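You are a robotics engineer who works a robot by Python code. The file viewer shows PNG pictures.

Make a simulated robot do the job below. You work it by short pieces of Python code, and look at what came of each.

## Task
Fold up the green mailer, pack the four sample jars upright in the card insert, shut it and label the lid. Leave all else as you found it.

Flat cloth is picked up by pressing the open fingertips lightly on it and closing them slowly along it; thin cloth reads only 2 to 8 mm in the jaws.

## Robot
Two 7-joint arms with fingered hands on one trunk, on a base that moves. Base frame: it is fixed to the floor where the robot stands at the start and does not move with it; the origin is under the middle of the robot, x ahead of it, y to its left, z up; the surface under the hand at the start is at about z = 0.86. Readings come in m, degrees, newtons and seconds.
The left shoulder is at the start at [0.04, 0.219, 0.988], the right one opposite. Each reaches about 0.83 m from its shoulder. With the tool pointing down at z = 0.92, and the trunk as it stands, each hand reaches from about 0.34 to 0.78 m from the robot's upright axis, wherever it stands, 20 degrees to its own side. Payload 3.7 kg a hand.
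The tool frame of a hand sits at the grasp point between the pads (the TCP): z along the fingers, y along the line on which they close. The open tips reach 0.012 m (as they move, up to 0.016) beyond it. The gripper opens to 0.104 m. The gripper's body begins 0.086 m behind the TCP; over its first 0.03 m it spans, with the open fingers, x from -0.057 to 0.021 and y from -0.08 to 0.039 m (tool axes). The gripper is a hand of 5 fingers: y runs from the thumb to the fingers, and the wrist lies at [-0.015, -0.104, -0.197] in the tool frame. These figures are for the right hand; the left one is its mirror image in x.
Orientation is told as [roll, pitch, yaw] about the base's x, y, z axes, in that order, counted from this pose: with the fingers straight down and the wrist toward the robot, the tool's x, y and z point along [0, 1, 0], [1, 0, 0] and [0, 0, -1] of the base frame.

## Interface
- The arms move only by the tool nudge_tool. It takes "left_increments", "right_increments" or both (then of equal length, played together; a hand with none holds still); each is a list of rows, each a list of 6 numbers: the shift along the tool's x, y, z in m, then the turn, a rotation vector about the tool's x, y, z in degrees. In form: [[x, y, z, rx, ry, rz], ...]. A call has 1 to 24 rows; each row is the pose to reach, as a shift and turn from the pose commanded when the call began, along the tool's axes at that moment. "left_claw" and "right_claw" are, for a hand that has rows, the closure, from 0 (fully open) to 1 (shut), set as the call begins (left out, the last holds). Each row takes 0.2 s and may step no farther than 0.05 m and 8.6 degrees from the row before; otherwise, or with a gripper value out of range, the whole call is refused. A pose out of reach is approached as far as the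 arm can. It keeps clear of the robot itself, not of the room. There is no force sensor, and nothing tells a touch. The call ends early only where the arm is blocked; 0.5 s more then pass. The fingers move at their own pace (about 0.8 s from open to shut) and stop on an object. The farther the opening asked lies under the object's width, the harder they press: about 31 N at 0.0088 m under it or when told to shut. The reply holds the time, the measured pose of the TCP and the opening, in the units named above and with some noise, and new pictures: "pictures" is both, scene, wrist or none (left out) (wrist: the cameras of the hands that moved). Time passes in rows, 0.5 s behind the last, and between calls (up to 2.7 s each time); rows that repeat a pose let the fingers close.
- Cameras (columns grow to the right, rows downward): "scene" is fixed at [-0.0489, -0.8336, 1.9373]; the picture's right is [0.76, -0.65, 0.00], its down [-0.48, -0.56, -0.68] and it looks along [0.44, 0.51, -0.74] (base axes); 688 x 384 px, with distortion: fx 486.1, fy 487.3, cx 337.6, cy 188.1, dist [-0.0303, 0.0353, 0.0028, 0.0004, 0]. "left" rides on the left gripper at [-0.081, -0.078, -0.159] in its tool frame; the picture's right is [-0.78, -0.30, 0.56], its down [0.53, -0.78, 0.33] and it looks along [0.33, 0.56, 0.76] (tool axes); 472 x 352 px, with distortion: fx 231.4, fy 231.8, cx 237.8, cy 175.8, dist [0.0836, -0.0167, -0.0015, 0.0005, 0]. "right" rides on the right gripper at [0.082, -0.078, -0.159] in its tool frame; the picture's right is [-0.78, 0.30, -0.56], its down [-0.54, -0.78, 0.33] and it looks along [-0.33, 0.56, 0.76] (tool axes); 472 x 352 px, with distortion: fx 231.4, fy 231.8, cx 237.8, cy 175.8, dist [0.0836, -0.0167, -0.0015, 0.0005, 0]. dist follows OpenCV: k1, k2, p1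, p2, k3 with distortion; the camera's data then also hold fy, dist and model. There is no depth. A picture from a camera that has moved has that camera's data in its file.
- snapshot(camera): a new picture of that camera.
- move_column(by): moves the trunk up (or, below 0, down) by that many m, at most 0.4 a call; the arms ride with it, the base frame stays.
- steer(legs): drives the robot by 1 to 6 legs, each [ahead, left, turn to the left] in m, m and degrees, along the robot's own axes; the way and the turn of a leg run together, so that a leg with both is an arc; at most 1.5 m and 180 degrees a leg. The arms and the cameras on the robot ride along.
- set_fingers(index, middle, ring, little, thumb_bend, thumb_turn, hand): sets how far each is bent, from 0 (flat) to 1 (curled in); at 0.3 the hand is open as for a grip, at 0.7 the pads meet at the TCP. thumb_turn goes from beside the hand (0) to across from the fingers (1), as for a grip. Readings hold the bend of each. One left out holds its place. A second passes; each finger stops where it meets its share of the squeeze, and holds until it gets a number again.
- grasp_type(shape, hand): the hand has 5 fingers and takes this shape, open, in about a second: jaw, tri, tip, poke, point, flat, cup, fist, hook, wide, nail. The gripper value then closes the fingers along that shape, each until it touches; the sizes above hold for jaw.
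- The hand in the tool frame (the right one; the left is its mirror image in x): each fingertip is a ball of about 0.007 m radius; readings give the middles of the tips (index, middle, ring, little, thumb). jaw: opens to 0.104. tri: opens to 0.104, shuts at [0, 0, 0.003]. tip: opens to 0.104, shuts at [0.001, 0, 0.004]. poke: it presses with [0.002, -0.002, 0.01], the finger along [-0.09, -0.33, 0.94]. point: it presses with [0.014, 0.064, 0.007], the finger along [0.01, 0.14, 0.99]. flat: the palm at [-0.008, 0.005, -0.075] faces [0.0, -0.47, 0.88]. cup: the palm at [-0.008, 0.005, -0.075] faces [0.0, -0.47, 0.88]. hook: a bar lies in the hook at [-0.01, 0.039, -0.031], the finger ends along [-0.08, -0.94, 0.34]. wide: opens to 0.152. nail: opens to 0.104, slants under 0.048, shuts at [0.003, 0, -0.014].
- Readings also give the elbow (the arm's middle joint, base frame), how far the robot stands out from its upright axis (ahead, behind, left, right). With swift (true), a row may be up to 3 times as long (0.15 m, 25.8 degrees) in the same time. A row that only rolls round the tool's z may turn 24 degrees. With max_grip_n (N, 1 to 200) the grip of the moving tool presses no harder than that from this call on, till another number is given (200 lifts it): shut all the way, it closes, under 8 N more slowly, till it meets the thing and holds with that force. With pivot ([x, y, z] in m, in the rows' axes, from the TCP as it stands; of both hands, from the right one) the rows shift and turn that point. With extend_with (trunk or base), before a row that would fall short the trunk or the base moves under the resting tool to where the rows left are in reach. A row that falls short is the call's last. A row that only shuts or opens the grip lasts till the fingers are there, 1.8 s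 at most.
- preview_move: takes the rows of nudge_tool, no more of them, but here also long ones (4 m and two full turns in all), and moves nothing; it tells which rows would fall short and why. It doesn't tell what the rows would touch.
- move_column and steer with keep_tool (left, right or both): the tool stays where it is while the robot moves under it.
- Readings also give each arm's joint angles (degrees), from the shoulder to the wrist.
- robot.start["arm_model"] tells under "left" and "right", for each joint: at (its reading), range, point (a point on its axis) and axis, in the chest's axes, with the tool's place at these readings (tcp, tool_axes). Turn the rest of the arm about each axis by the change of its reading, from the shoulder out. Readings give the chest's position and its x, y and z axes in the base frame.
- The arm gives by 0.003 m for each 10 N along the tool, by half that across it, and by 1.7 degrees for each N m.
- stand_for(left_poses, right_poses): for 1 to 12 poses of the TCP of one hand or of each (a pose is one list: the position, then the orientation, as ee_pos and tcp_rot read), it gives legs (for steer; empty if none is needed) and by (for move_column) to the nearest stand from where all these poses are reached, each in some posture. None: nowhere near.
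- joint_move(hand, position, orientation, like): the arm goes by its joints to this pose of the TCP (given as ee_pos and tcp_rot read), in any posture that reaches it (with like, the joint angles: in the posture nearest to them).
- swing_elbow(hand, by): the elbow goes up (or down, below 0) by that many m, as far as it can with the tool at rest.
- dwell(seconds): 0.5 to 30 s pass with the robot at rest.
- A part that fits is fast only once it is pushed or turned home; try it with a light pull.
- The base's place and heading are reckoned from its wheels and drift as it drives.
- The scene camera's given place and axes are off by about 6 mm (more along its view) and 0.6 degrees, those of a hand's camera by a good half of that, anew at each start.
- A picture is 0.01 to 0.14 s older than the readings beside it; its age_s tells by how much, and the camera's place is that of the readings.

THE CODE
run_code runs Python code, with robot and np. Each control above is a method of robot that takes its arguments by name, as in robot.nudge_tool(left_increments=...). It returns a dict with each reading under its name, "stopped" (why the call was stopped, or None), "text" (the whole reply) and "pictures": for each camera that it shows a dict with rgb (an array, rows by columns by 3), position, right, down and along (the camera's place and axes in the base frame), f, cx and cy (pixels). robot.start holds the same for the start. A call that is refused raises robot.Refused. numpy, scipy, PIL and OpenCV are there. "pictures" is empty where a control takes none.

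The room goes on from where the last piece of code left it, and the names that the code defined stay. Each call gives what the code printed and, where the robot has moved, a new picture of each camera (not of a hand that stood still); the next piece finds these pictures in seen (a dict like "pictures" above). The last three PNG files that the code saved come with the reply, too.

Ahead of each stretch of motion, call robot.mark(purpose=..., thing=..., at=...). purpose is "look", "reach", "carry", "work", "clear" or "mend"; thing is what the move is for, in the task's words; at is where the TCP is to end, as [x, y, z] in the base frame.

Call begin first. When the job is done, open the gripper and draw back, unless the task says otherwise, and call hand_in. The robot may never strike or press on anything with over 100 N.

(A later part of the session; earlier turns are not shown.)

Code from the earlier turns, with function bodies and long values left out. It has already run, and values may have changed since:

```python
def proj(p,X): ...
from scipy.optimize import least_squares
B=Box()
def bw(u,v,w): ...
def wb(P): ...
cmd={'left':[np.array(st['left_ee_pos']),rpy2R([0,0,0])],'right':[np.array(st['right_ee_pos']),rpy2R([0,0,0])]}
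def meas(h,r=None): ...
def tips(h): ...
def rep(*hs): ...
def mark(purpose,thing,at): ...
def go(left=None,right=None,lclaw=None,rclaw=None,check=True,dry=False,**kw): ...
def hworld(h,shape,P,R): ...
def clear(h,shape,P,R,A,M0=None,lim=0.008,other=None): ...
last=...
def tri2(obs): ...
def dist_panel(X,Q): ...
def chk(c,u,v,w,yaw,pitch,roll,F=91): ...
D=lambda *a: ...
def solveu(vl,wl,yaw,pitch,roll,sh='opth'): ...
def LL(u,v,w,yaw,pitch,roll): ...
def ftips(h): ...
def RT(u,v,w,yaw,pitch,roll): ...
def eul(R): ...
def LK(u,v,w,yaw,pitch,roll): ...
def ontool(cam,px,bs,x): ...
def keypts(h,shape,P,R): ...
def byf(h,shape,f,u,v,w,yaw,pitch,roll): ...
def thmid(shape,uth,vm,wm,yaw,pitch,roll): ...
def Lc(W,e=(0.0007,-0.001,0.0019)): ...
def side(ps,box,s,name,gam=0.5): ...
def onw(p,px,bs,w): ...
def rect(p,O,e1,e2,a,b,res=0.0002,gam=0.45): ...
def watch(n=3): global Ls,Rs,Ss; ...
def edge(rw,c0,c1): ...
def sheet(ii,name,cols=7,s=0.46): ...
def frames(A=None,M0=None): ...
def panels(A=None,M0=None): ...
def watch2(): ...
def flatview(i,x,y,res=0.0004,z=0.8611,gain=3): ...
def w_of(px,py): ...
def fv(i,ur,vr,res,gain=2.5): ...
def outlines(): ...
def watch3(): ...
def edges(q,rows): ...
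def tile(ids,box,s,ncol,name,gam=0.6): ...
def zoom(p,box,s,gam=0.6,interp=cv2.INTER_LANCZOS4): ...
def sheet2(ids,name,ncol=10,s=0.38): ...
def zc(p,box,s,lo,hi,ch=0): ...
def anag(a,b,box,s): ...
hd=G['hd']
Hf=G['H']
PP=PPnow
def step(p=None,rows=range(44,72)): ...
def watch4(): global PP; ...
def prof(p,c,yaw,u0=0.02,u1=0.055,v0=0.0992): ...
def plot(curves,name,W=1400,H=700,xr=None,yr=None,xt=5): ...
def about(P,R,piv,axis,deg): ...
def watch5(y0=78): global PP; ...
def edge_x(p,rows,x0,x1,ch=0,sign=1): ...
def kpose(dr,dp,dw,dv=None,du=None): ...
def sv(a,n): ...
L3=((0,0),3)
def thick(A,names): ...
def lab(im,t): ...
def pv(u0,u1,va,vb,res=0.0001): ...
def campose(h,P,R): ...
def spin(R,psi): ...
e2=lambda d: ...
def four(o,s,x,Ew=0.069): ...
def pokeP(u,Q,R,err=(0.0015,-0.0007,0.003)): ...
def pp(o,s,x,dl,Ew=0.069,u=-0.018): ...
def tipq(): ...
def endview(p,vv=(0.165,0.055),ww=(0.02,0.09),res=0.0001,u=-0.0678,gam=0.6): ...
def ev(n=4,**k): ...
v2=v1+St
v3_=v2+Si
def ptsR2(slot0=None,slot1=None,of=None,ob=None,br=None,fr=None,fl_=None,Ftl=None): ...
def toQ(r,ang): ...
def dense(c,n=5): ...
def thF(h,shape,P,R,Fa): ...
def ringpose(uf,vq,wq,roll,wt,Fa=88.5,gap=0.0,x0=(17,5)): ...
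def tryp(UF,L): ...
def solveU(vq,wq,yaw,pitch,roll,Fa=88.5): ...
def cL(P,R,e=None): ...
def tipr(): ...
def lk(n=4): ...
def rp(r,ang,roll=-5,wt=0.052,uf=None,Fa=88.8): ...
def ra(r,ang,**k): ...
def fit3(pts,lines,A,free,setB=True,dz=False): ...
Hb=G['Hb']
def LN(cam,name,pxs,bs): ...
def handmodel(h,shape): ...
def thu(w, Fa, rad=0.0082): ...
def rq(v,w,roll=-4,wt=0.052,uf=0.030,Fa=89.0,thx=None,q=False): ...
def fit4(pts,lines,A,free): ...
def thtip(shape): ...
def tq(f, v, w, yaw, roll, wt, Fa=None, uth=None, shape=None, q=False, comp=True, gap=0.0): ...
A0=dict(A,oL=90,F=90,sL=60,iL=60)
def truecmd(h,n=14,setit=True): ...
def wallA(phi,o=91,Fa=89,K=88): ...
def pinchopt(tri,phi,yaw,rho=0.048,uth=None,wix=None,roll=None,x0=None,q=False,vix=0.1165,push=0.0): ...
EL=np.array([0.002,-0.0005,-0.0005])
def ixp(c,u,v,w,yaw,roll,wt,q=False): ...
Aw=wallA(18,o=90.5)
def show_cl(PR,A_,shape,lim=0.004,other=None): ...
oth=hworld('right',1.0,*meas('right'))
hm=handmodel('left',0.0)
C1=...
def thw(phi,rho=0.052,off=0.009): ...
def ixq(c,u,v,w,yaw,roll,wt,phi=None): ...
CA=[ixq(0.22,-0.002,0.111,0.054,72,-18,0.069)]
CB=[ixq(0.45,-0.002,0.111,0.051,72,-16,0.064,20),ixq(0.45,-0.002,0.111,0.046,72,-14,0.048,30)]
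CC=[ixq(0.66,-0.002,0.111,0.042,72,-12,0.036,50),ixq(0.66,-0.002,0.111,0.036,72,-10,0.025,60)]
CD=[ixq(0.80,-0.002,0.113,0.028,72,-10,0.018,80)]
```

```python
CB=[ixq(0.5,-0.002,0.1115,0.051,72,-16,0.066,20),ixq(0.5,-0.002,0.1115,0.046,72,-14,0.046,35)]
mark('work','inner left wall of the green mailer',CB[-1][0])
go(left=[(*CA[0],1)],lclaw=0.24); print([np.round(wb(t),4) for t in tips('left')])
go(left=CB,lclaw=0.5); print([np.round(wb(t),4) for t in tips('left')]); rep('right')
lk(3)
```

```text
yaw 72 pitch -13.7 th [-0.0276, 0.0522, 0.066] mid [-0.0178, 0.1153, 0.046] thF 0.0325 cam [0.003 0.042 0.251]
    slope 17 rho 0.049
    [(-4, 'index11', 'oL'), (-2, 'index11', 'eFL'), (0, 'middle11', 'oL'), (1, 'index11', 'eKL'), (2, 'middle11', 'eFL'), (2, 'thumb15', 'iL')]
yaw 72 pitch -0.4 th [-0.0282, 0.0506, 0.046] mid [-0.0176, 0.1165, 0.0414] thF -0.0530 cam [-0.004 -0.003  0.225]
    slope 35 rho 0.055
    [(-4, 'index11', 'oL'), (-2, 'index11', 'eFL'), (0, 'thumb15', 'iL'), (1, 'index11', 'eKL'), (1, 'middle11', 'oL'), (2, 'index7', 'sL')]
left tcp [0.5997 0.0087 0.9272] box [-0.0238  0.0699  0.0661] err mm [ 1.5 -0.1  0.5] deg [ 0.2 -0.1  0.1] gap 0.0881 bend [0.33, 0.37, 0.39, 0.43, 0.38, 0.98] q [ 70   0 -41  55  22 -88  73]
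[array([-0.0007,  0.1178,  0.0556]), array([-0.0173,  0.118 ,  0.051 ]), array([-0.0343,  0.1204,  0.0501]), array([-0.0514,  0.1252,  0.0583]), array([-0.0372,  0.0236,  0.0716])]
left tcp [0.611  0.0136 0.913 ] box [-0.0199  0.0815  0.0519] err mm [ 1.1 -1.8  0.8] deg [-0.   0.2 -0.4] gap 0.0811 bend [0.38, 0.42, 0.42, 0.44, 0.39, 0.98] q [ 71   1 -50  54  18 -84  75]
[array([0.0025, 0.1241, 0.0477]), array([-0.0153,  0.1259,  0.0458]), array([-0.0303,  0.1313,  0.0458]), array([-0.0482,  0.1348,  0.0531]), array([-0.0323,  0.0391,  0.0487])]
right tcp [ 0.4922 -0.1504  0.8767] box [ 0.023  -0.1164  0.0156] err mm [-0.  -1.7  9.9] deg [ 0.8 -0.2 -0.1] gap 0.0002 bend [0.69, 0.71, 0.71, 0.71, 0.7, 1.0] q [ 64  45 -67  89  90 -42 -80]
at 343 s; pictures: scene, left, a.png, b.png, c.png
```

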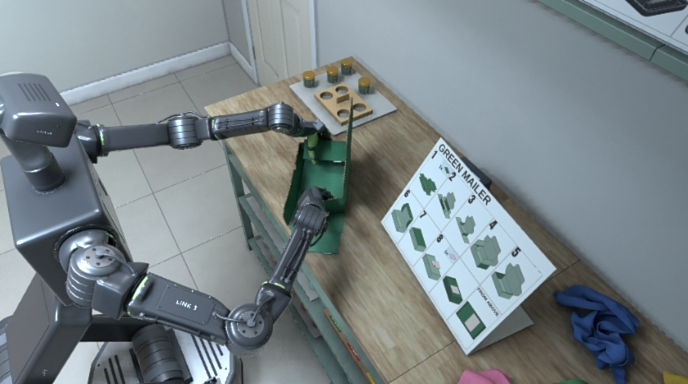

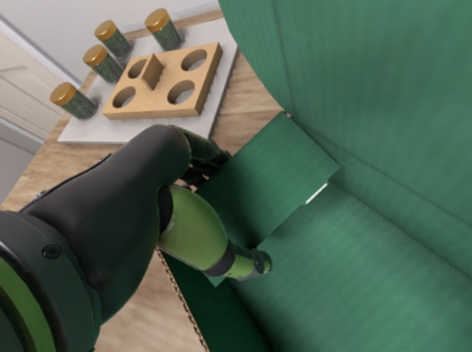

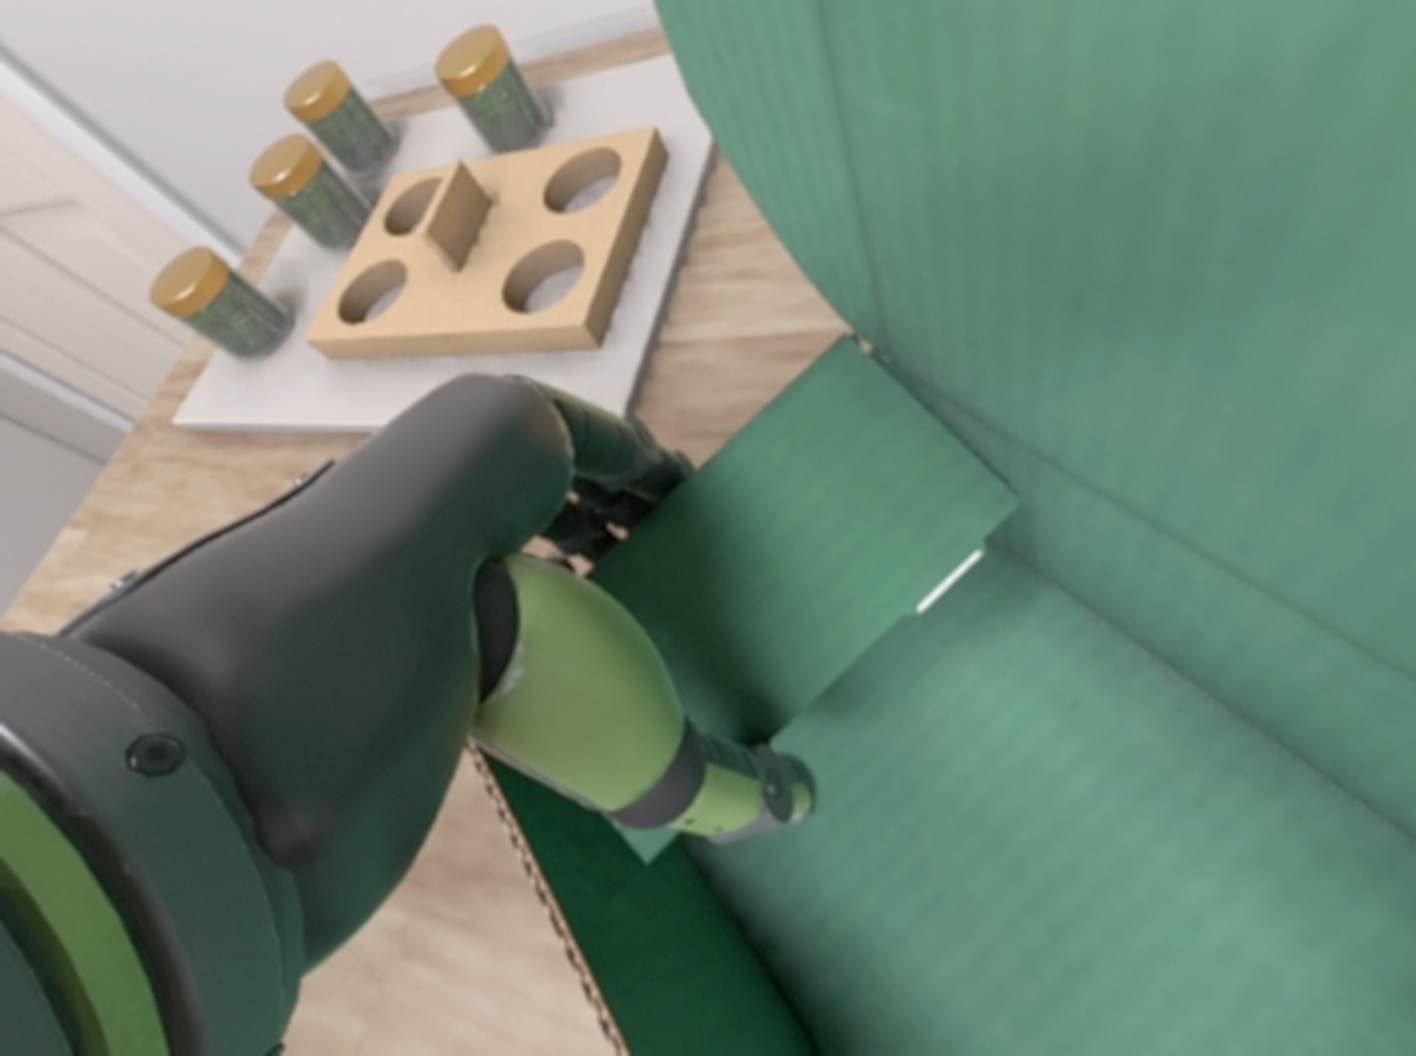

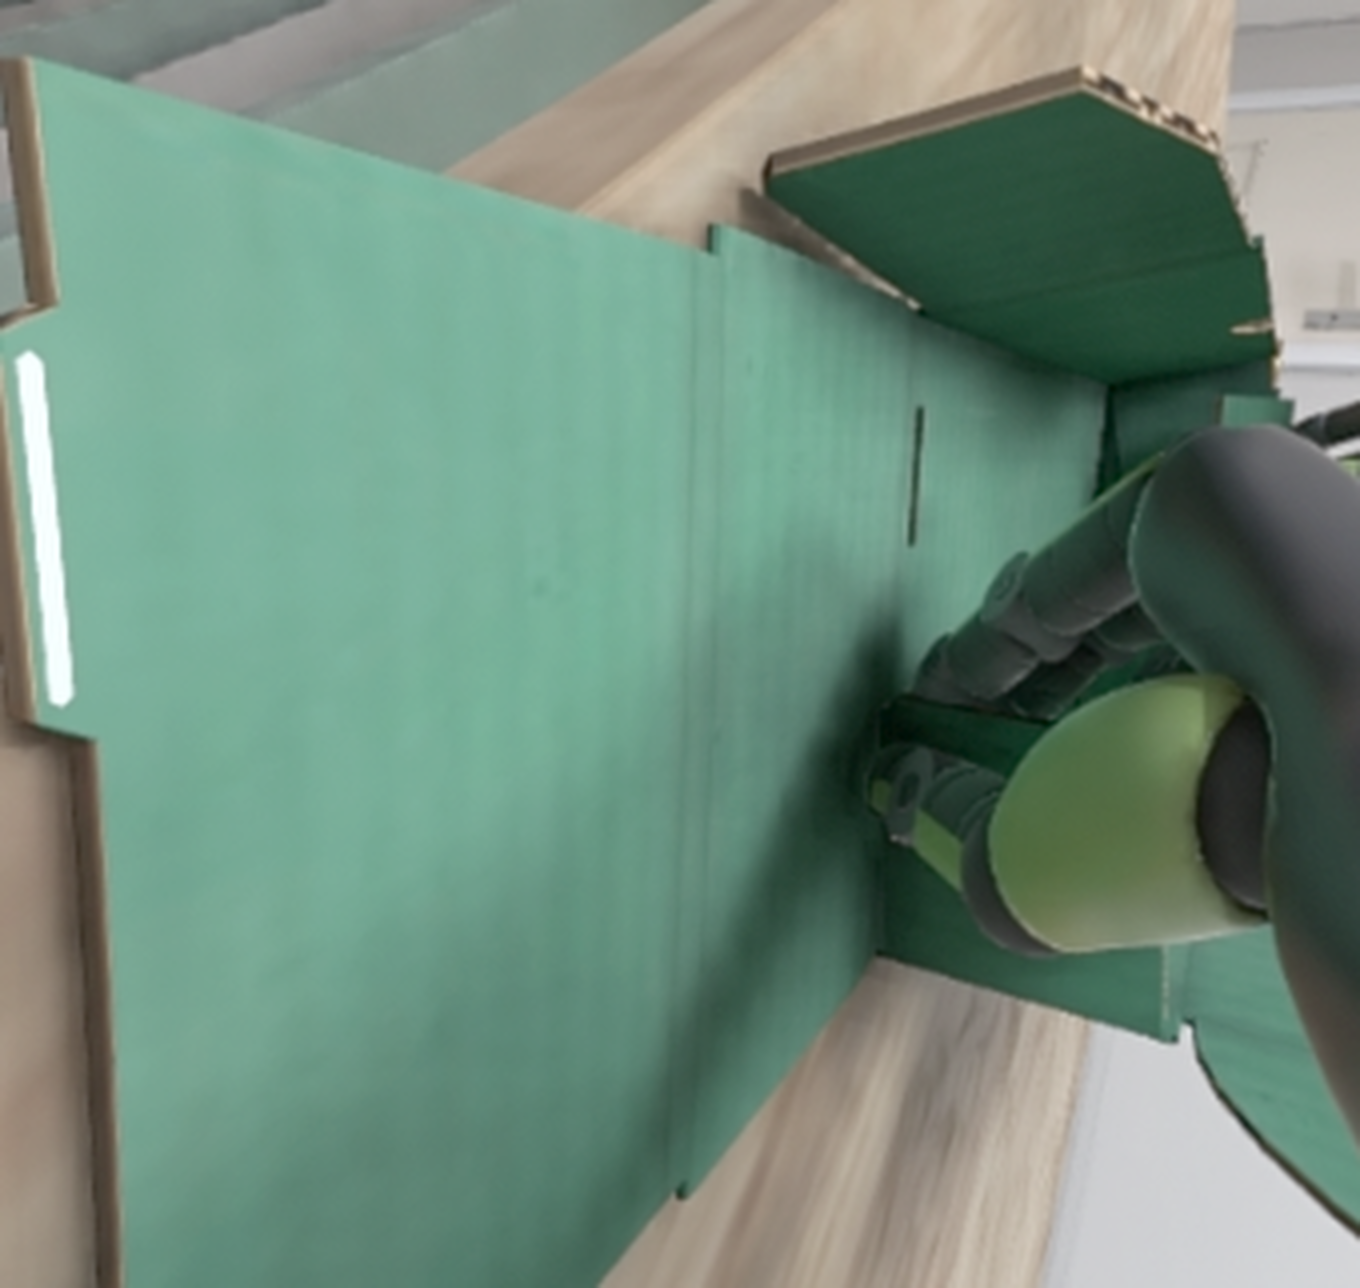

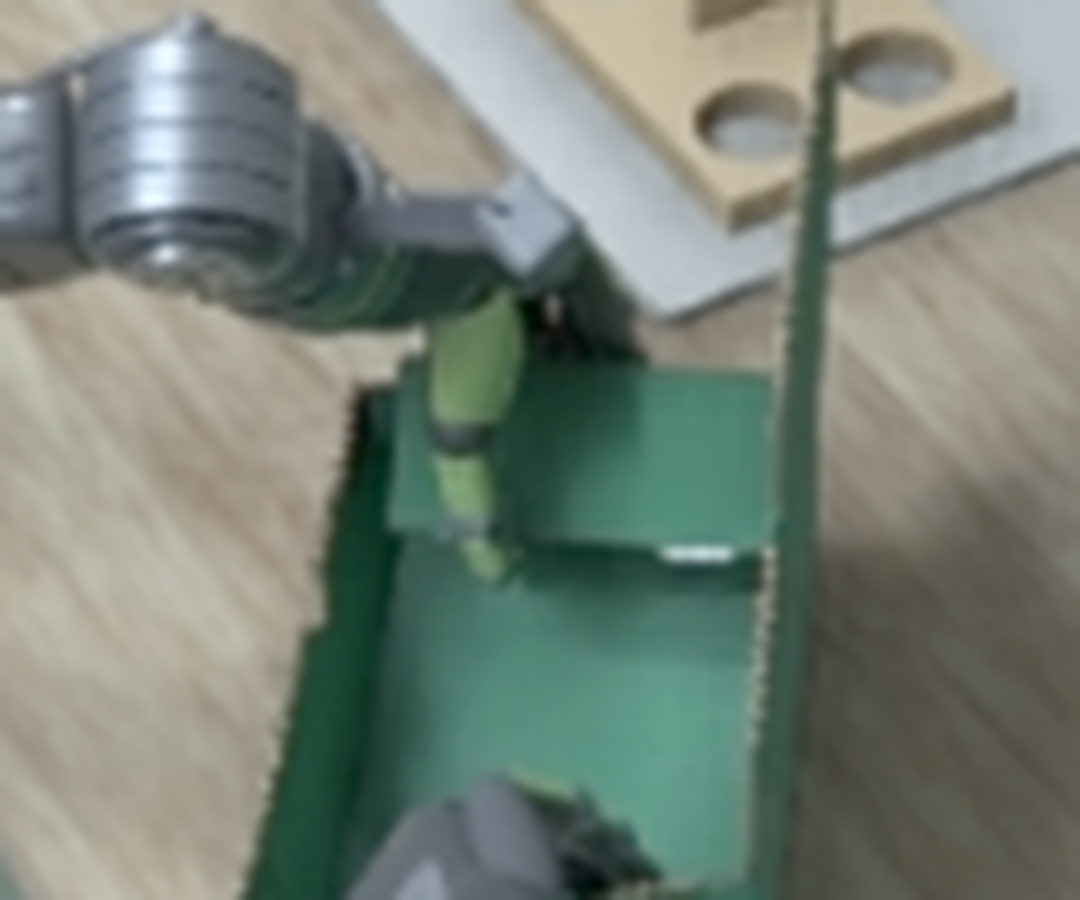

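```python
lk(3)
sv(zoom(PP['left'],(150,100,360,310),6,0.5),'b.png')
for c in (0.2,0.3,0.4,0.5):
    W=hworld('left',c,*meas('left')); print(c,np.round(proj(PP['left'],W['thumb'][-1,:3])*3),np.round(wb(W['thumb'][-1,:3]),4),np.round(wb(W['index'][-1,:3]),4))
```

```text
0.2 [789. 811.] [-0.0345  0.0343  0.0481] [0.0021 0.1252 0.0477]
0.3 [781. 789.] [-0.0328  0.0393  0.0478] [0.0005 0.1202 0.0475]
0.4 [774. 768.] [-0.031   0.0443  0.0476] [-0.0012  0.1151  0.0474]
0.5 [768. 748.] [-0.0293  0.0493  0.0473] [-0.0028  0.1101  0.0472]
at 343 s; pictures: a.png, c.png, b.png
```

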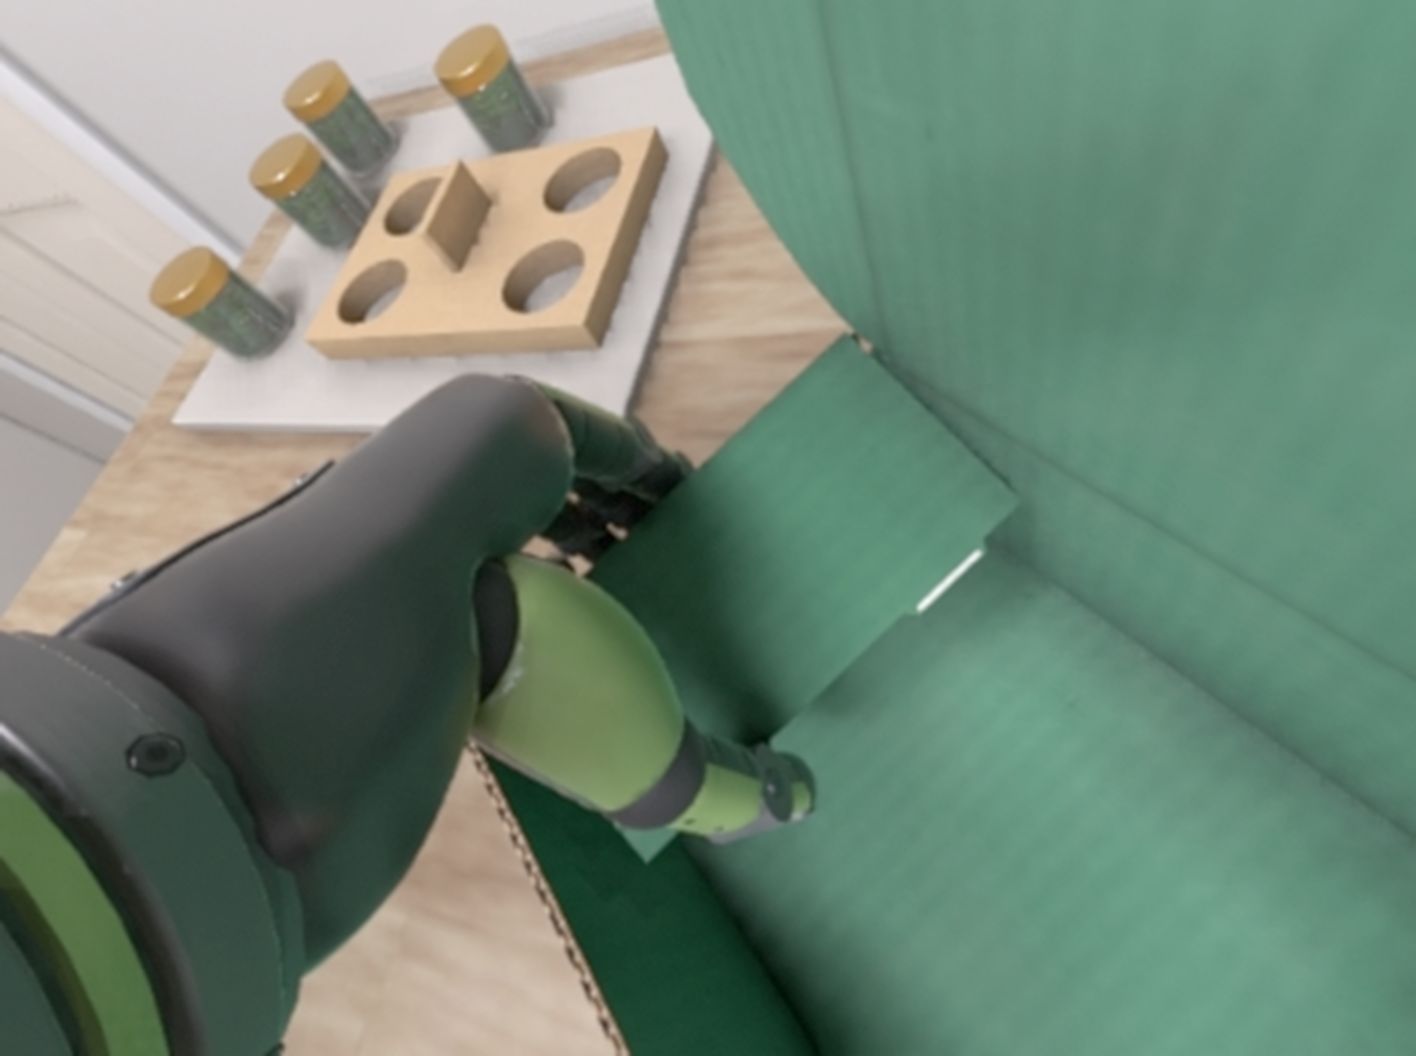

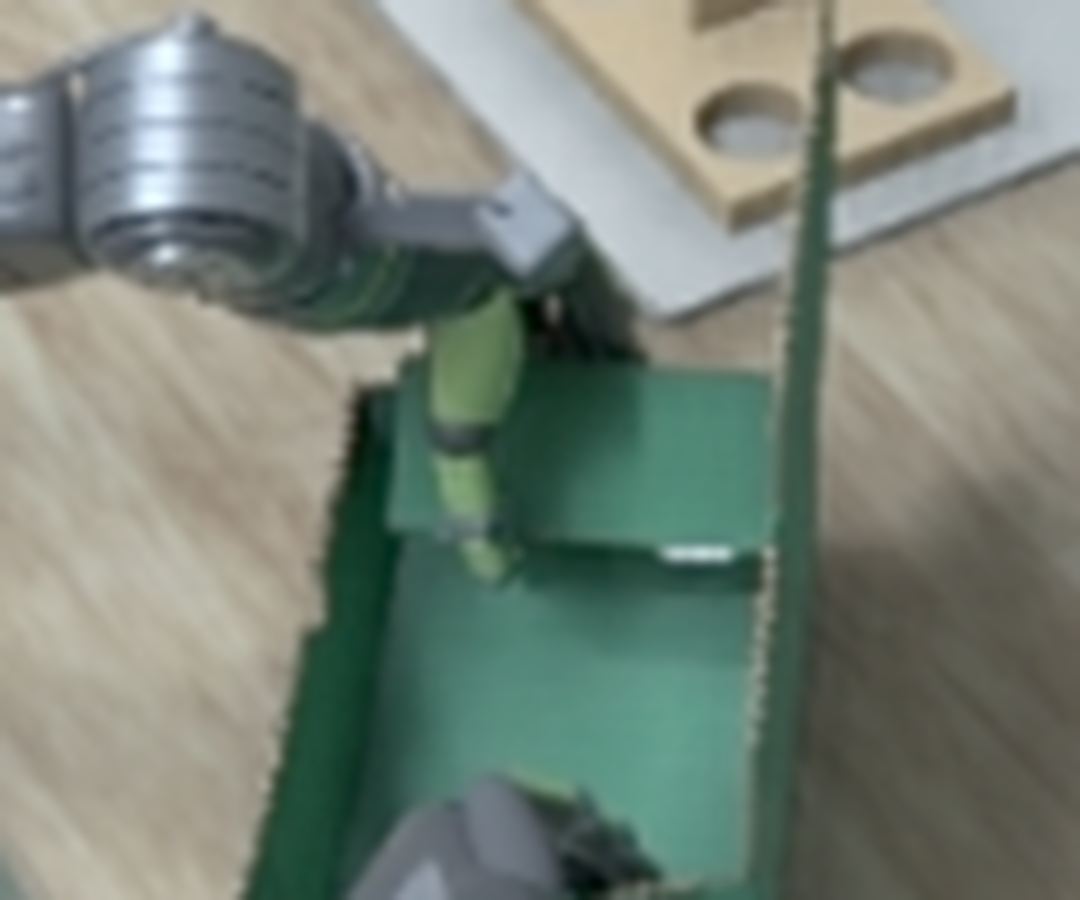

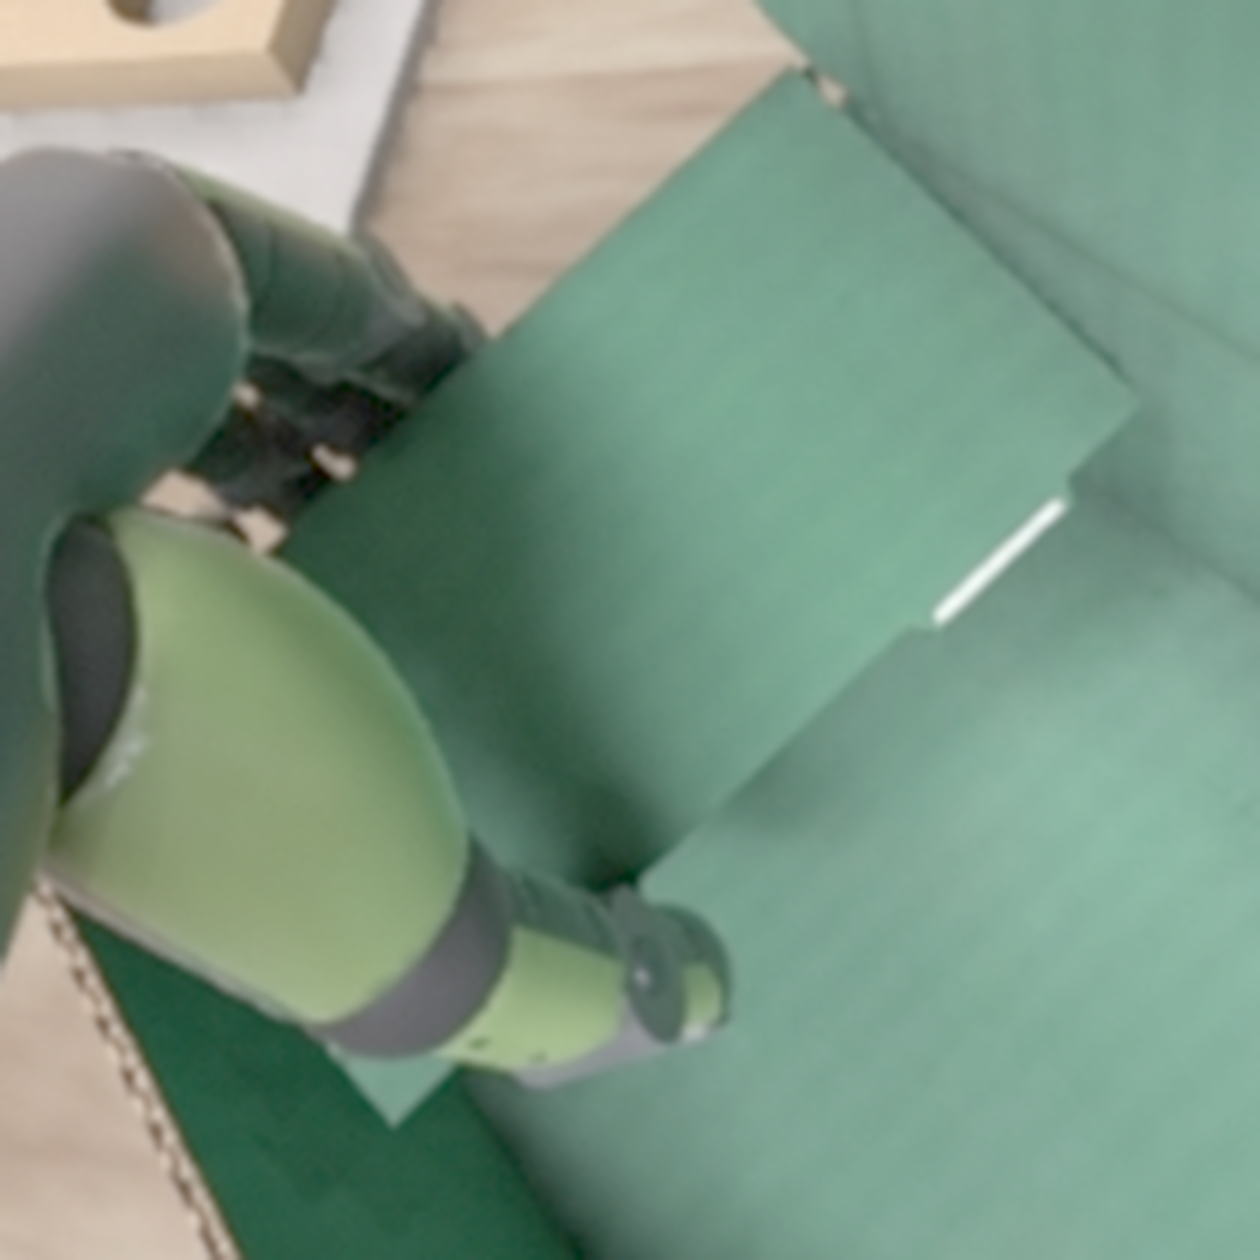

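```python
ZL=((150,100),6)
ptsL=[('left','iL',0.0652,v3_,-0.003,(1140,403),ZL),('left','iL',0.0678,v2,-0.003,(790,70),ZL),('left','iL',-0.0652,v3_,-0.003,(393,1128),ZL),
      ('left','iL',0.053,v3_,-0.003,(1068,473),ZL),('left','iL',0.023,v3_,-0.003,(905,628),ZL),
      ('left','lid',hd+Hb,0.0965,0,(885,130),ZL)]
lines=[LN('left','Kbot',[(1020,560),(1400,830)],L3),LN('left','Ktop',[(1000,440),(1400,673)],L3),LN('left','Ftop',[(490,790),(615,1040)],L3),LN('left','Fbot_in',[(700,865),(810,1045)],L3),LN('left','flapL',[(820,20),(860,230)],L3),
       ('left','iL',(-0.06,v2,-0.003),(0.06,v2,-0.003),[(300,535),(600,248)],ZL)]
c0,y0=B.c.copy(),B.yaw
for s_ in (15,45):
    A2=fit4(ptsL,lines,dict(A0,sL=s_,oL=82,F=78),['F','K','oL','iL']); cL_,yL_=B.c.copy(),B.yaw; B.c,B.yaw=c0.copy(),y0; print(wb(cL_))
A2=fit4(ptsL,lines,dict(A0,sL=45,oL=82,F=78),['F','K','oL','sL','iL']); cL_,yL_=B.c.copy(),B.yaw; B.c,B.yaw=c0.copy(),y0; print(wb(cL_))
sv(zoom(PP['right'],(270,100,340,150),16,0.5),'b.png')
```

```text
d [-0.3  2.6] 2.13 dz 1.9 {'F': 77.6, 'K': 90.4, 'oL': 87.3, 'iL': 99.0} res [0.4 0.6 1.  0.9 0.6 3.3] [ 0.5 -0.  -0.2  0.7 -0.1  0.1  0.5 -1.1 -1.2  0.2  1.2  0.5] B [ 0.5632 -0.0531  0.863 ] -46.01
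[-0.00214155  0.00147989  0.        ]
d [-1.   2.1] 2.06 dz 2.9 {'F': 78.1, 'K': 90.7, 'oL': 84.0, 'iL': 71.5} res [0.4 0.4 0.8 0.9 0.5 3. ] [ 0.2 -0.2 -0.3  0.7 -0.2  0.2  0.7 -0.8 -1.   0.2  1.1  0.3] B [ 0.5626 -0.0536  0.864 ] -46.07
[-0.00219582  0.0006492   0.        ]
d [-2.1  1.1] 1.97 dz 4.7 {'F': 79.0, 'K': 91.2, 'oL': 80.7, 'sL': 74.1, 'iL': 44.5} res [0.4 0.6 0.6 0.9 0.5 2.5] [-0.3 -0.6 -0.5  0.7 -0.3  0.2  1.2 -0.2 -0.7  0.   0.8 -0. ] B [ 0.5614 -0.0545  0.8658] -46.17
[-0.00225292 -0.00082848  0.        ]
at 343 s; pictures: b.png
```

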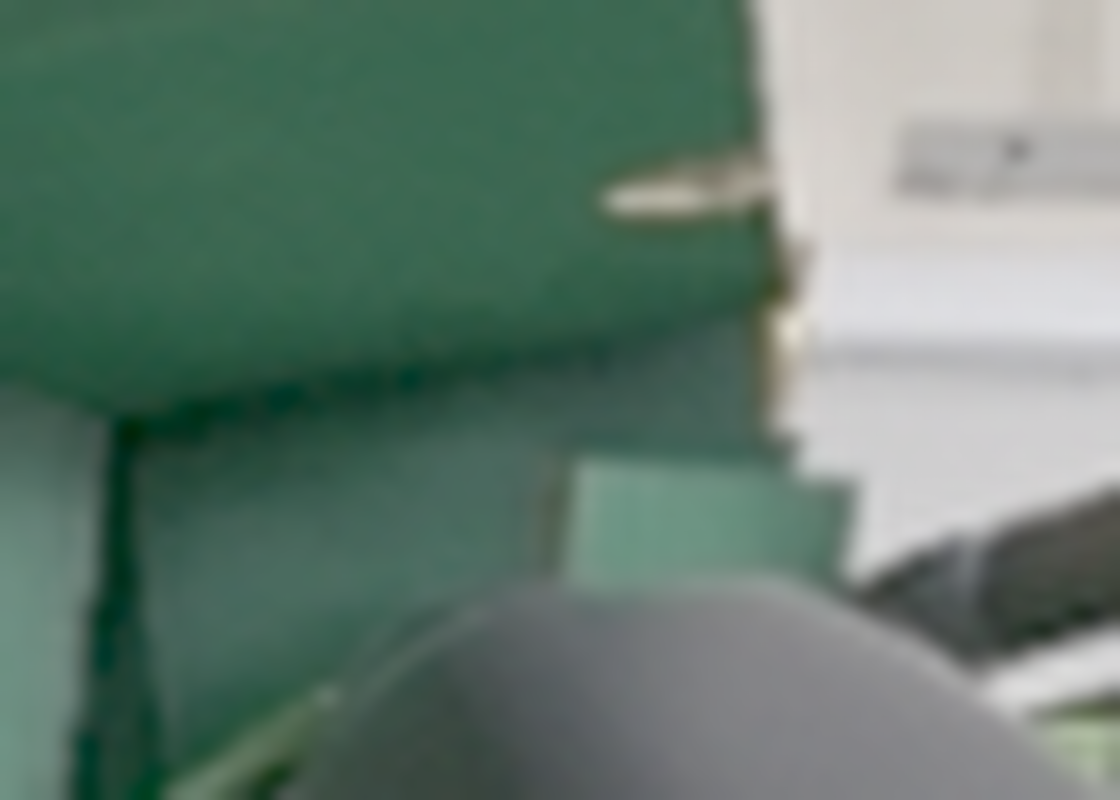

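```python
B.c=np.array([0.5626,-0.0536,0.8611]); B.yaw=-46.07
print([np.round(wb(t),4) for t in tips('left')], eul(meas('left')[1]))
y_,p_,r_=eul(cmd['left'][1])
Wa=[(*cL(*byf('left',0.0,'index',0.003,0.122,0.049,y_,p_,r_)),2),ixp(0.0,0.003,0.121,0.056,66,-18,0.082),ixp(0.0,0.005,0.120,0.058,34,-16,0.082)]
for PR in Wa: show_cl(PR,dict(wallA(15,o=86),F=78),0.0,lim=0.006,other=oth)
mark('mend','front wall of the green mailer',Wa[-1][0])
go(left=Wa,lclaw=0.0); print([np.round(wb(t),4) for t in tips('left')],last['left_fingertips'])
lk(3)
```

```text
[array([0.0091, 0.1232, 0.0477]), array([-0.0086,  0.1256,  0.0458]), array([-0.0234,  0.1316,  0.0458]), array([-0.0412,  0.1357,  0.0531]), array([-0.0287,  0.0396,  0.0487])] [ 69.6  -0.5 -13.8]
yaw 66 pitch -13.1 th [-0.0497, 0.0174, 0.082] mid [-0.0122, 0.1263, 0.0504] thF 0.0181 cam [-0.016  0.028  0.261]
yaw 34 pitch -12.0 th [-0.095, 0.0598, 0.082] mid [-0.0049, 0.1328, 0.0529] thF 0.0187 cam [-0.06   0.043  0.261]
    [(0, 'index7', 'oL'), (0, 'index7', 'sL'), (3, 'index6', 'iL'), (5, 'middle6', 'oL'), (5, 'middle6', 'sL')]
    [(1, 'index11', 'oL'), (2, 'index9', 'sL')]
    [(-1, 'index11', 'oL'), (1, 'index10', 'sL')]
left tcp [0.5987 0.0461 0.9339] box [-0.0468  0.0952  0.0728] err mm [ 1.5  0.7 -1. ] deg [ 0.1 -0.1 -0.3] gap 0.1039 bend [0.3, 0.3, 0.3, 0.33, 0.3, 0.97] q [ 74   7 -39  47  46 -82  29]
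[array([0.0049, 0.1212, 0.0596]), array([-0.0055,  0.1337,  0.0542]), array([-0.014 ,  0.1488,  0.0531]), array([-0.0273,  0.1625,  0.0673]), array([-0.0945,  0.0619,  0.0834])] [[-0.0064, 0.0589, 0.0031], [0.0107, 0.0583, 0.004], [0.0276, 0.0598, 0.0], [0.042, 0.0535, -0.0178], [-0.0008, -0.0591, 0.0018]]
at 345 s; pictures: scene, left, a.png, b.png, c.png
```

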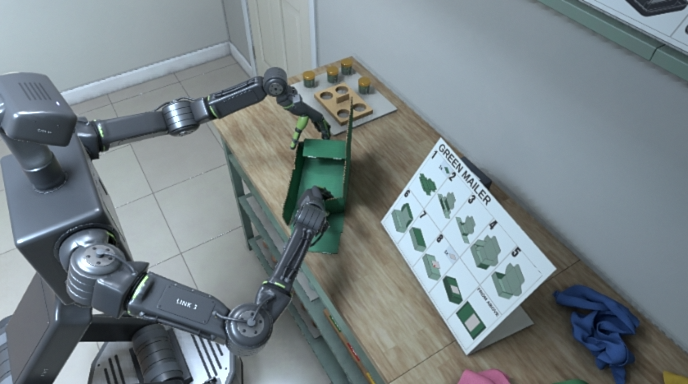

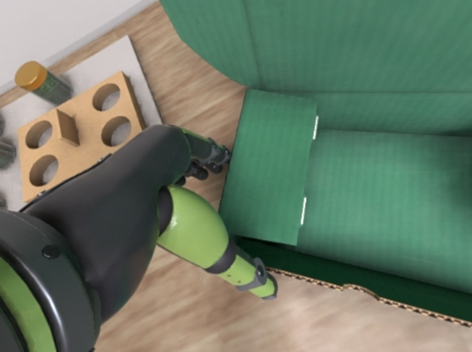

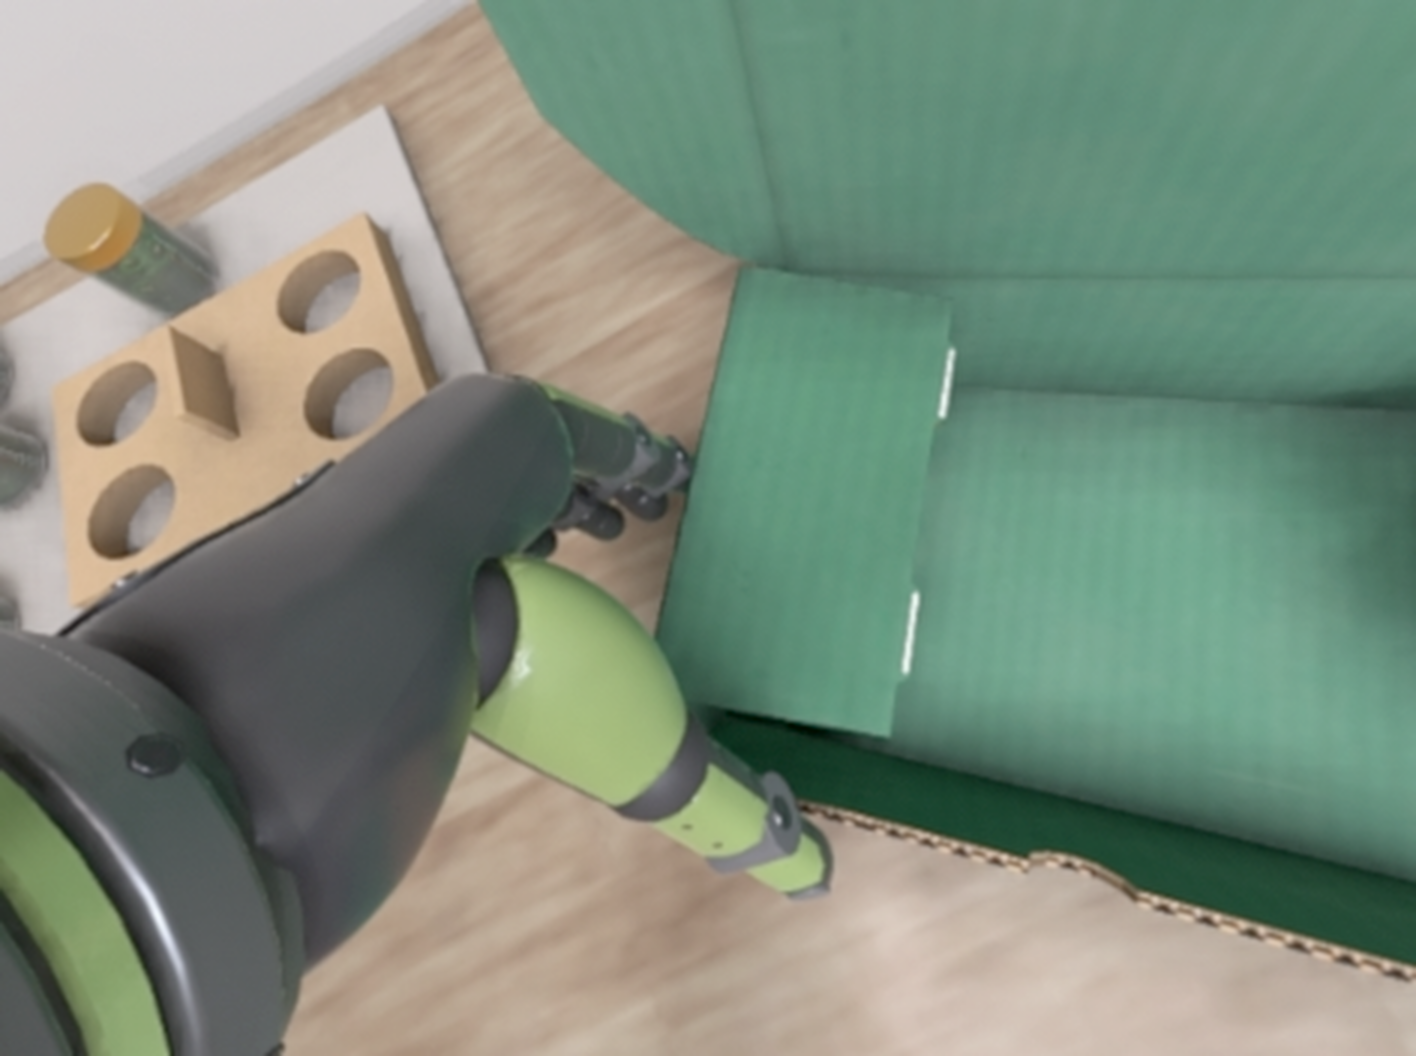

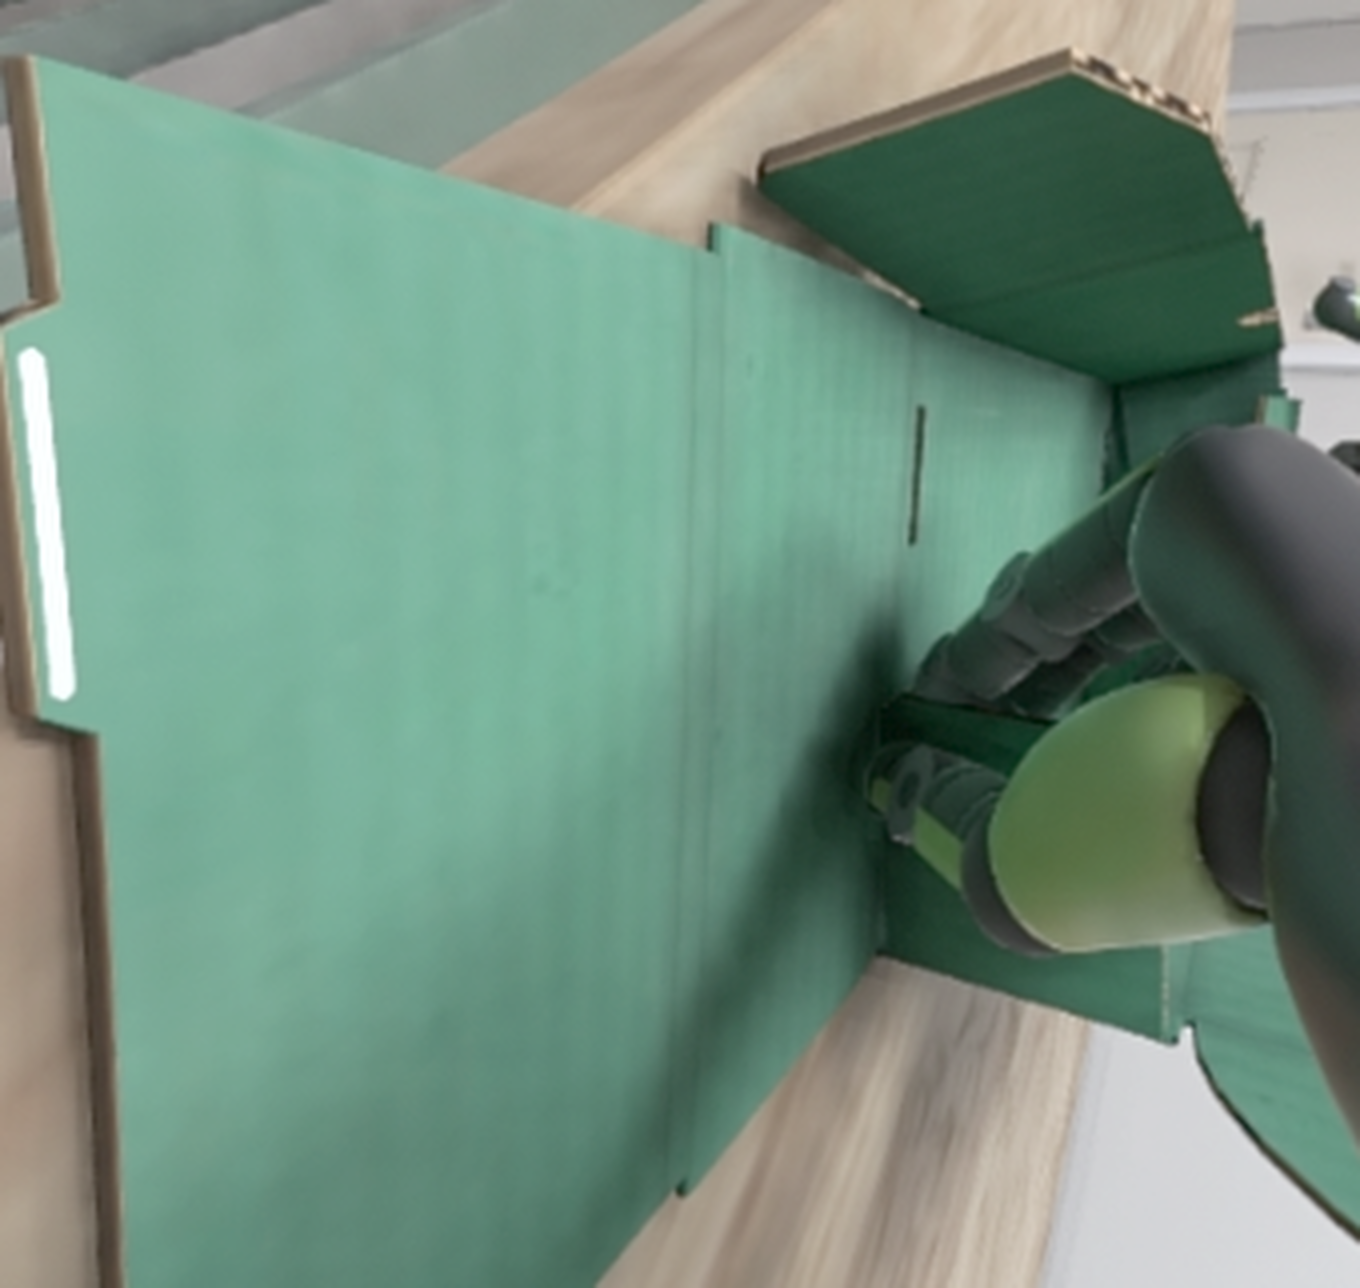

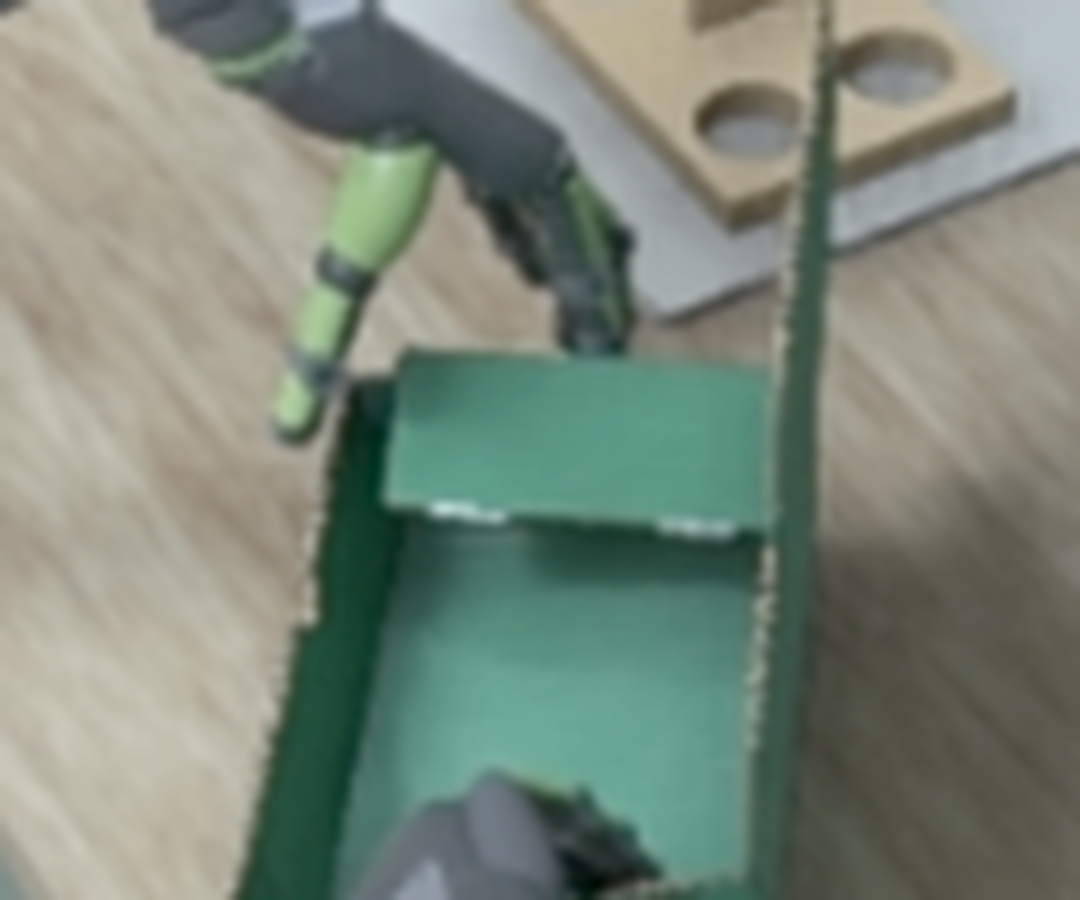

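```python
ptsL=[('left','iL',0.0652,v3_,-0.003,(951,297),L3),('left','iL',0.0678,v2,-0.003,(743,267),L3),('left','iL',-0.0652,v3_,-0.003,(890,738),L3),
      ('left','lid',hd+Hb,0.0965,0,(783,270),L3),('left','F',-hd-Hf,0.011,-0.0015,(1027,866),L3),('left','F',-hd-Hf,-0.011,-0.0015,(1137,896),L3)]
lines=[LN('left','Kbot',[(970,387),(1400,409)],L3),LN('left','Ktop',[(1000,275),(1400,279)],L3),LN('left','Ftop',[(830,816),(1400,973)],L3),LN('left','Fbot_in',[(920,758),(1400,876)],L3),LN('left','flapL',[(735,20),(772,200)],L3),
       ('left','iL',(-0.06,v2,-0.003),(0.06,v2,-0.003),[(663,620),(715,385)],L3)]
c0,y0=B.c.copy(),B.yaw
A2=fit4(ptsL,lines,dict(A0,sL=45,oL=82,F=78),['F','K','oL','iL']); cL_,yL_=B.c.copy(),B.yaw; B.c,B.yaw=c0.copy(),y0; print(wb(cL_))
```

```text
d [0.9 1.9] -0.07 dz 4.9 {'F': 76.2, 'K': 89.3, 'oL': 84.9, 'iL': 58.6} res [0.8 0.3 0.6 1.3 0.4 0.5] [ 0.2 -0.3 -0.2 -1.7 -0.7 -0.4  0.7 -0.1  0.1  0.4  0.3 -0.3] B [ 0.5635 -0.0517  0.866 ] -46.14
[-0.00071996  0.00196711  0.        ]
at 345 s; pictures: none, as the robot has not moved
```

```python
C1=[ixp(0.0,0.0045,0.1195,0.060,31,-15,0.061),(*ixp(0.0,0.001,0.1185,0.060,50,-16,0.061),3),
    (*ixp(0.0,0.001,0.111,0.059,50,-16,0.061),2),ixp(0.0,0.001,0.1105,0.056,49,-20,0.080),ixp(0.0,-0.002,0.1105,0.053,72,-20,0.079)]
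mark('work','front wall of the green mailer',C1[-1][0])
go(left=C1); rep('right')
print([np.round(wb(t),4) for t in tips('left')])
lk(3)
```

```text
yaw 31 pitch -0.8 th [-0.1006, 0.0634, 0.061] mid [-0.0039, 0.1334, 0.0551] thF 0.0183 cam [-0.095  0.024  0.24 ]
yaw 50 pitch -0.8 th [-0.0801, 0.0312, 0.061] mid [-0.0115, 0.1289, 0.0548] thF -0.0014 cam [-0.065 -0.002  0.24 ]
yaw 50 pitch -1.3 th [-0.0801, 0.0237, 0.061] mid [-0.0115, 0.1213, 0.0538] thF -0.0014 cam [-0.064 -0.008  0.24 ]
yaw 49 pitch -12.2 th [-0.08, 0.0265, 0.08] mid [-0.0118, 0.1199, 0.0499] thF 0.0069 cam [-0.051  0.029  0.261]
yaw 72 pitch -13.2 th [-0.0436, 0.0019, 0.079] mid [-0.0175, 0.114, 0.0469] thF 0.0219 cam [-0.017  0.018  0.259]
left tcp [0.5878 0.011  0.9323] box [-0.029   0.063   0.0712] err mm [-0.5  3.8  1.7] deg [ 0.7 -0.1  0.7] gap 0.1019 bend [0.32, 0.3, 0.3, 0.32, 0.3, 0.97] q [ 70   2 -41  59  24 -91  78]
right tcp [ 0.4931 -0.1496  0.8759] box [ 0.0209 -0.1167  0.0148] err mm [-0.  -0.5  9.1] deg [ 0.7 -0.3 -0.1] gap 0.0002 bend [0.69, 0.71, 0.71, 0.71, 0.7, 1.0] q [ 64  45 -66  89  90 -42 -80]
[array([-0.0059,  0.1116,  0.0571]), array([-0.021 ,  0.1184,  0.0515]), array([-0.0371,  0.1245,  0.0492]), array([-0.0577,  0.1285,  0.0608]), array([-0.0449,  0.0071,  0.0825])]
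at 349 s; pictures: scene, left, a.png, b.png, c.png
```

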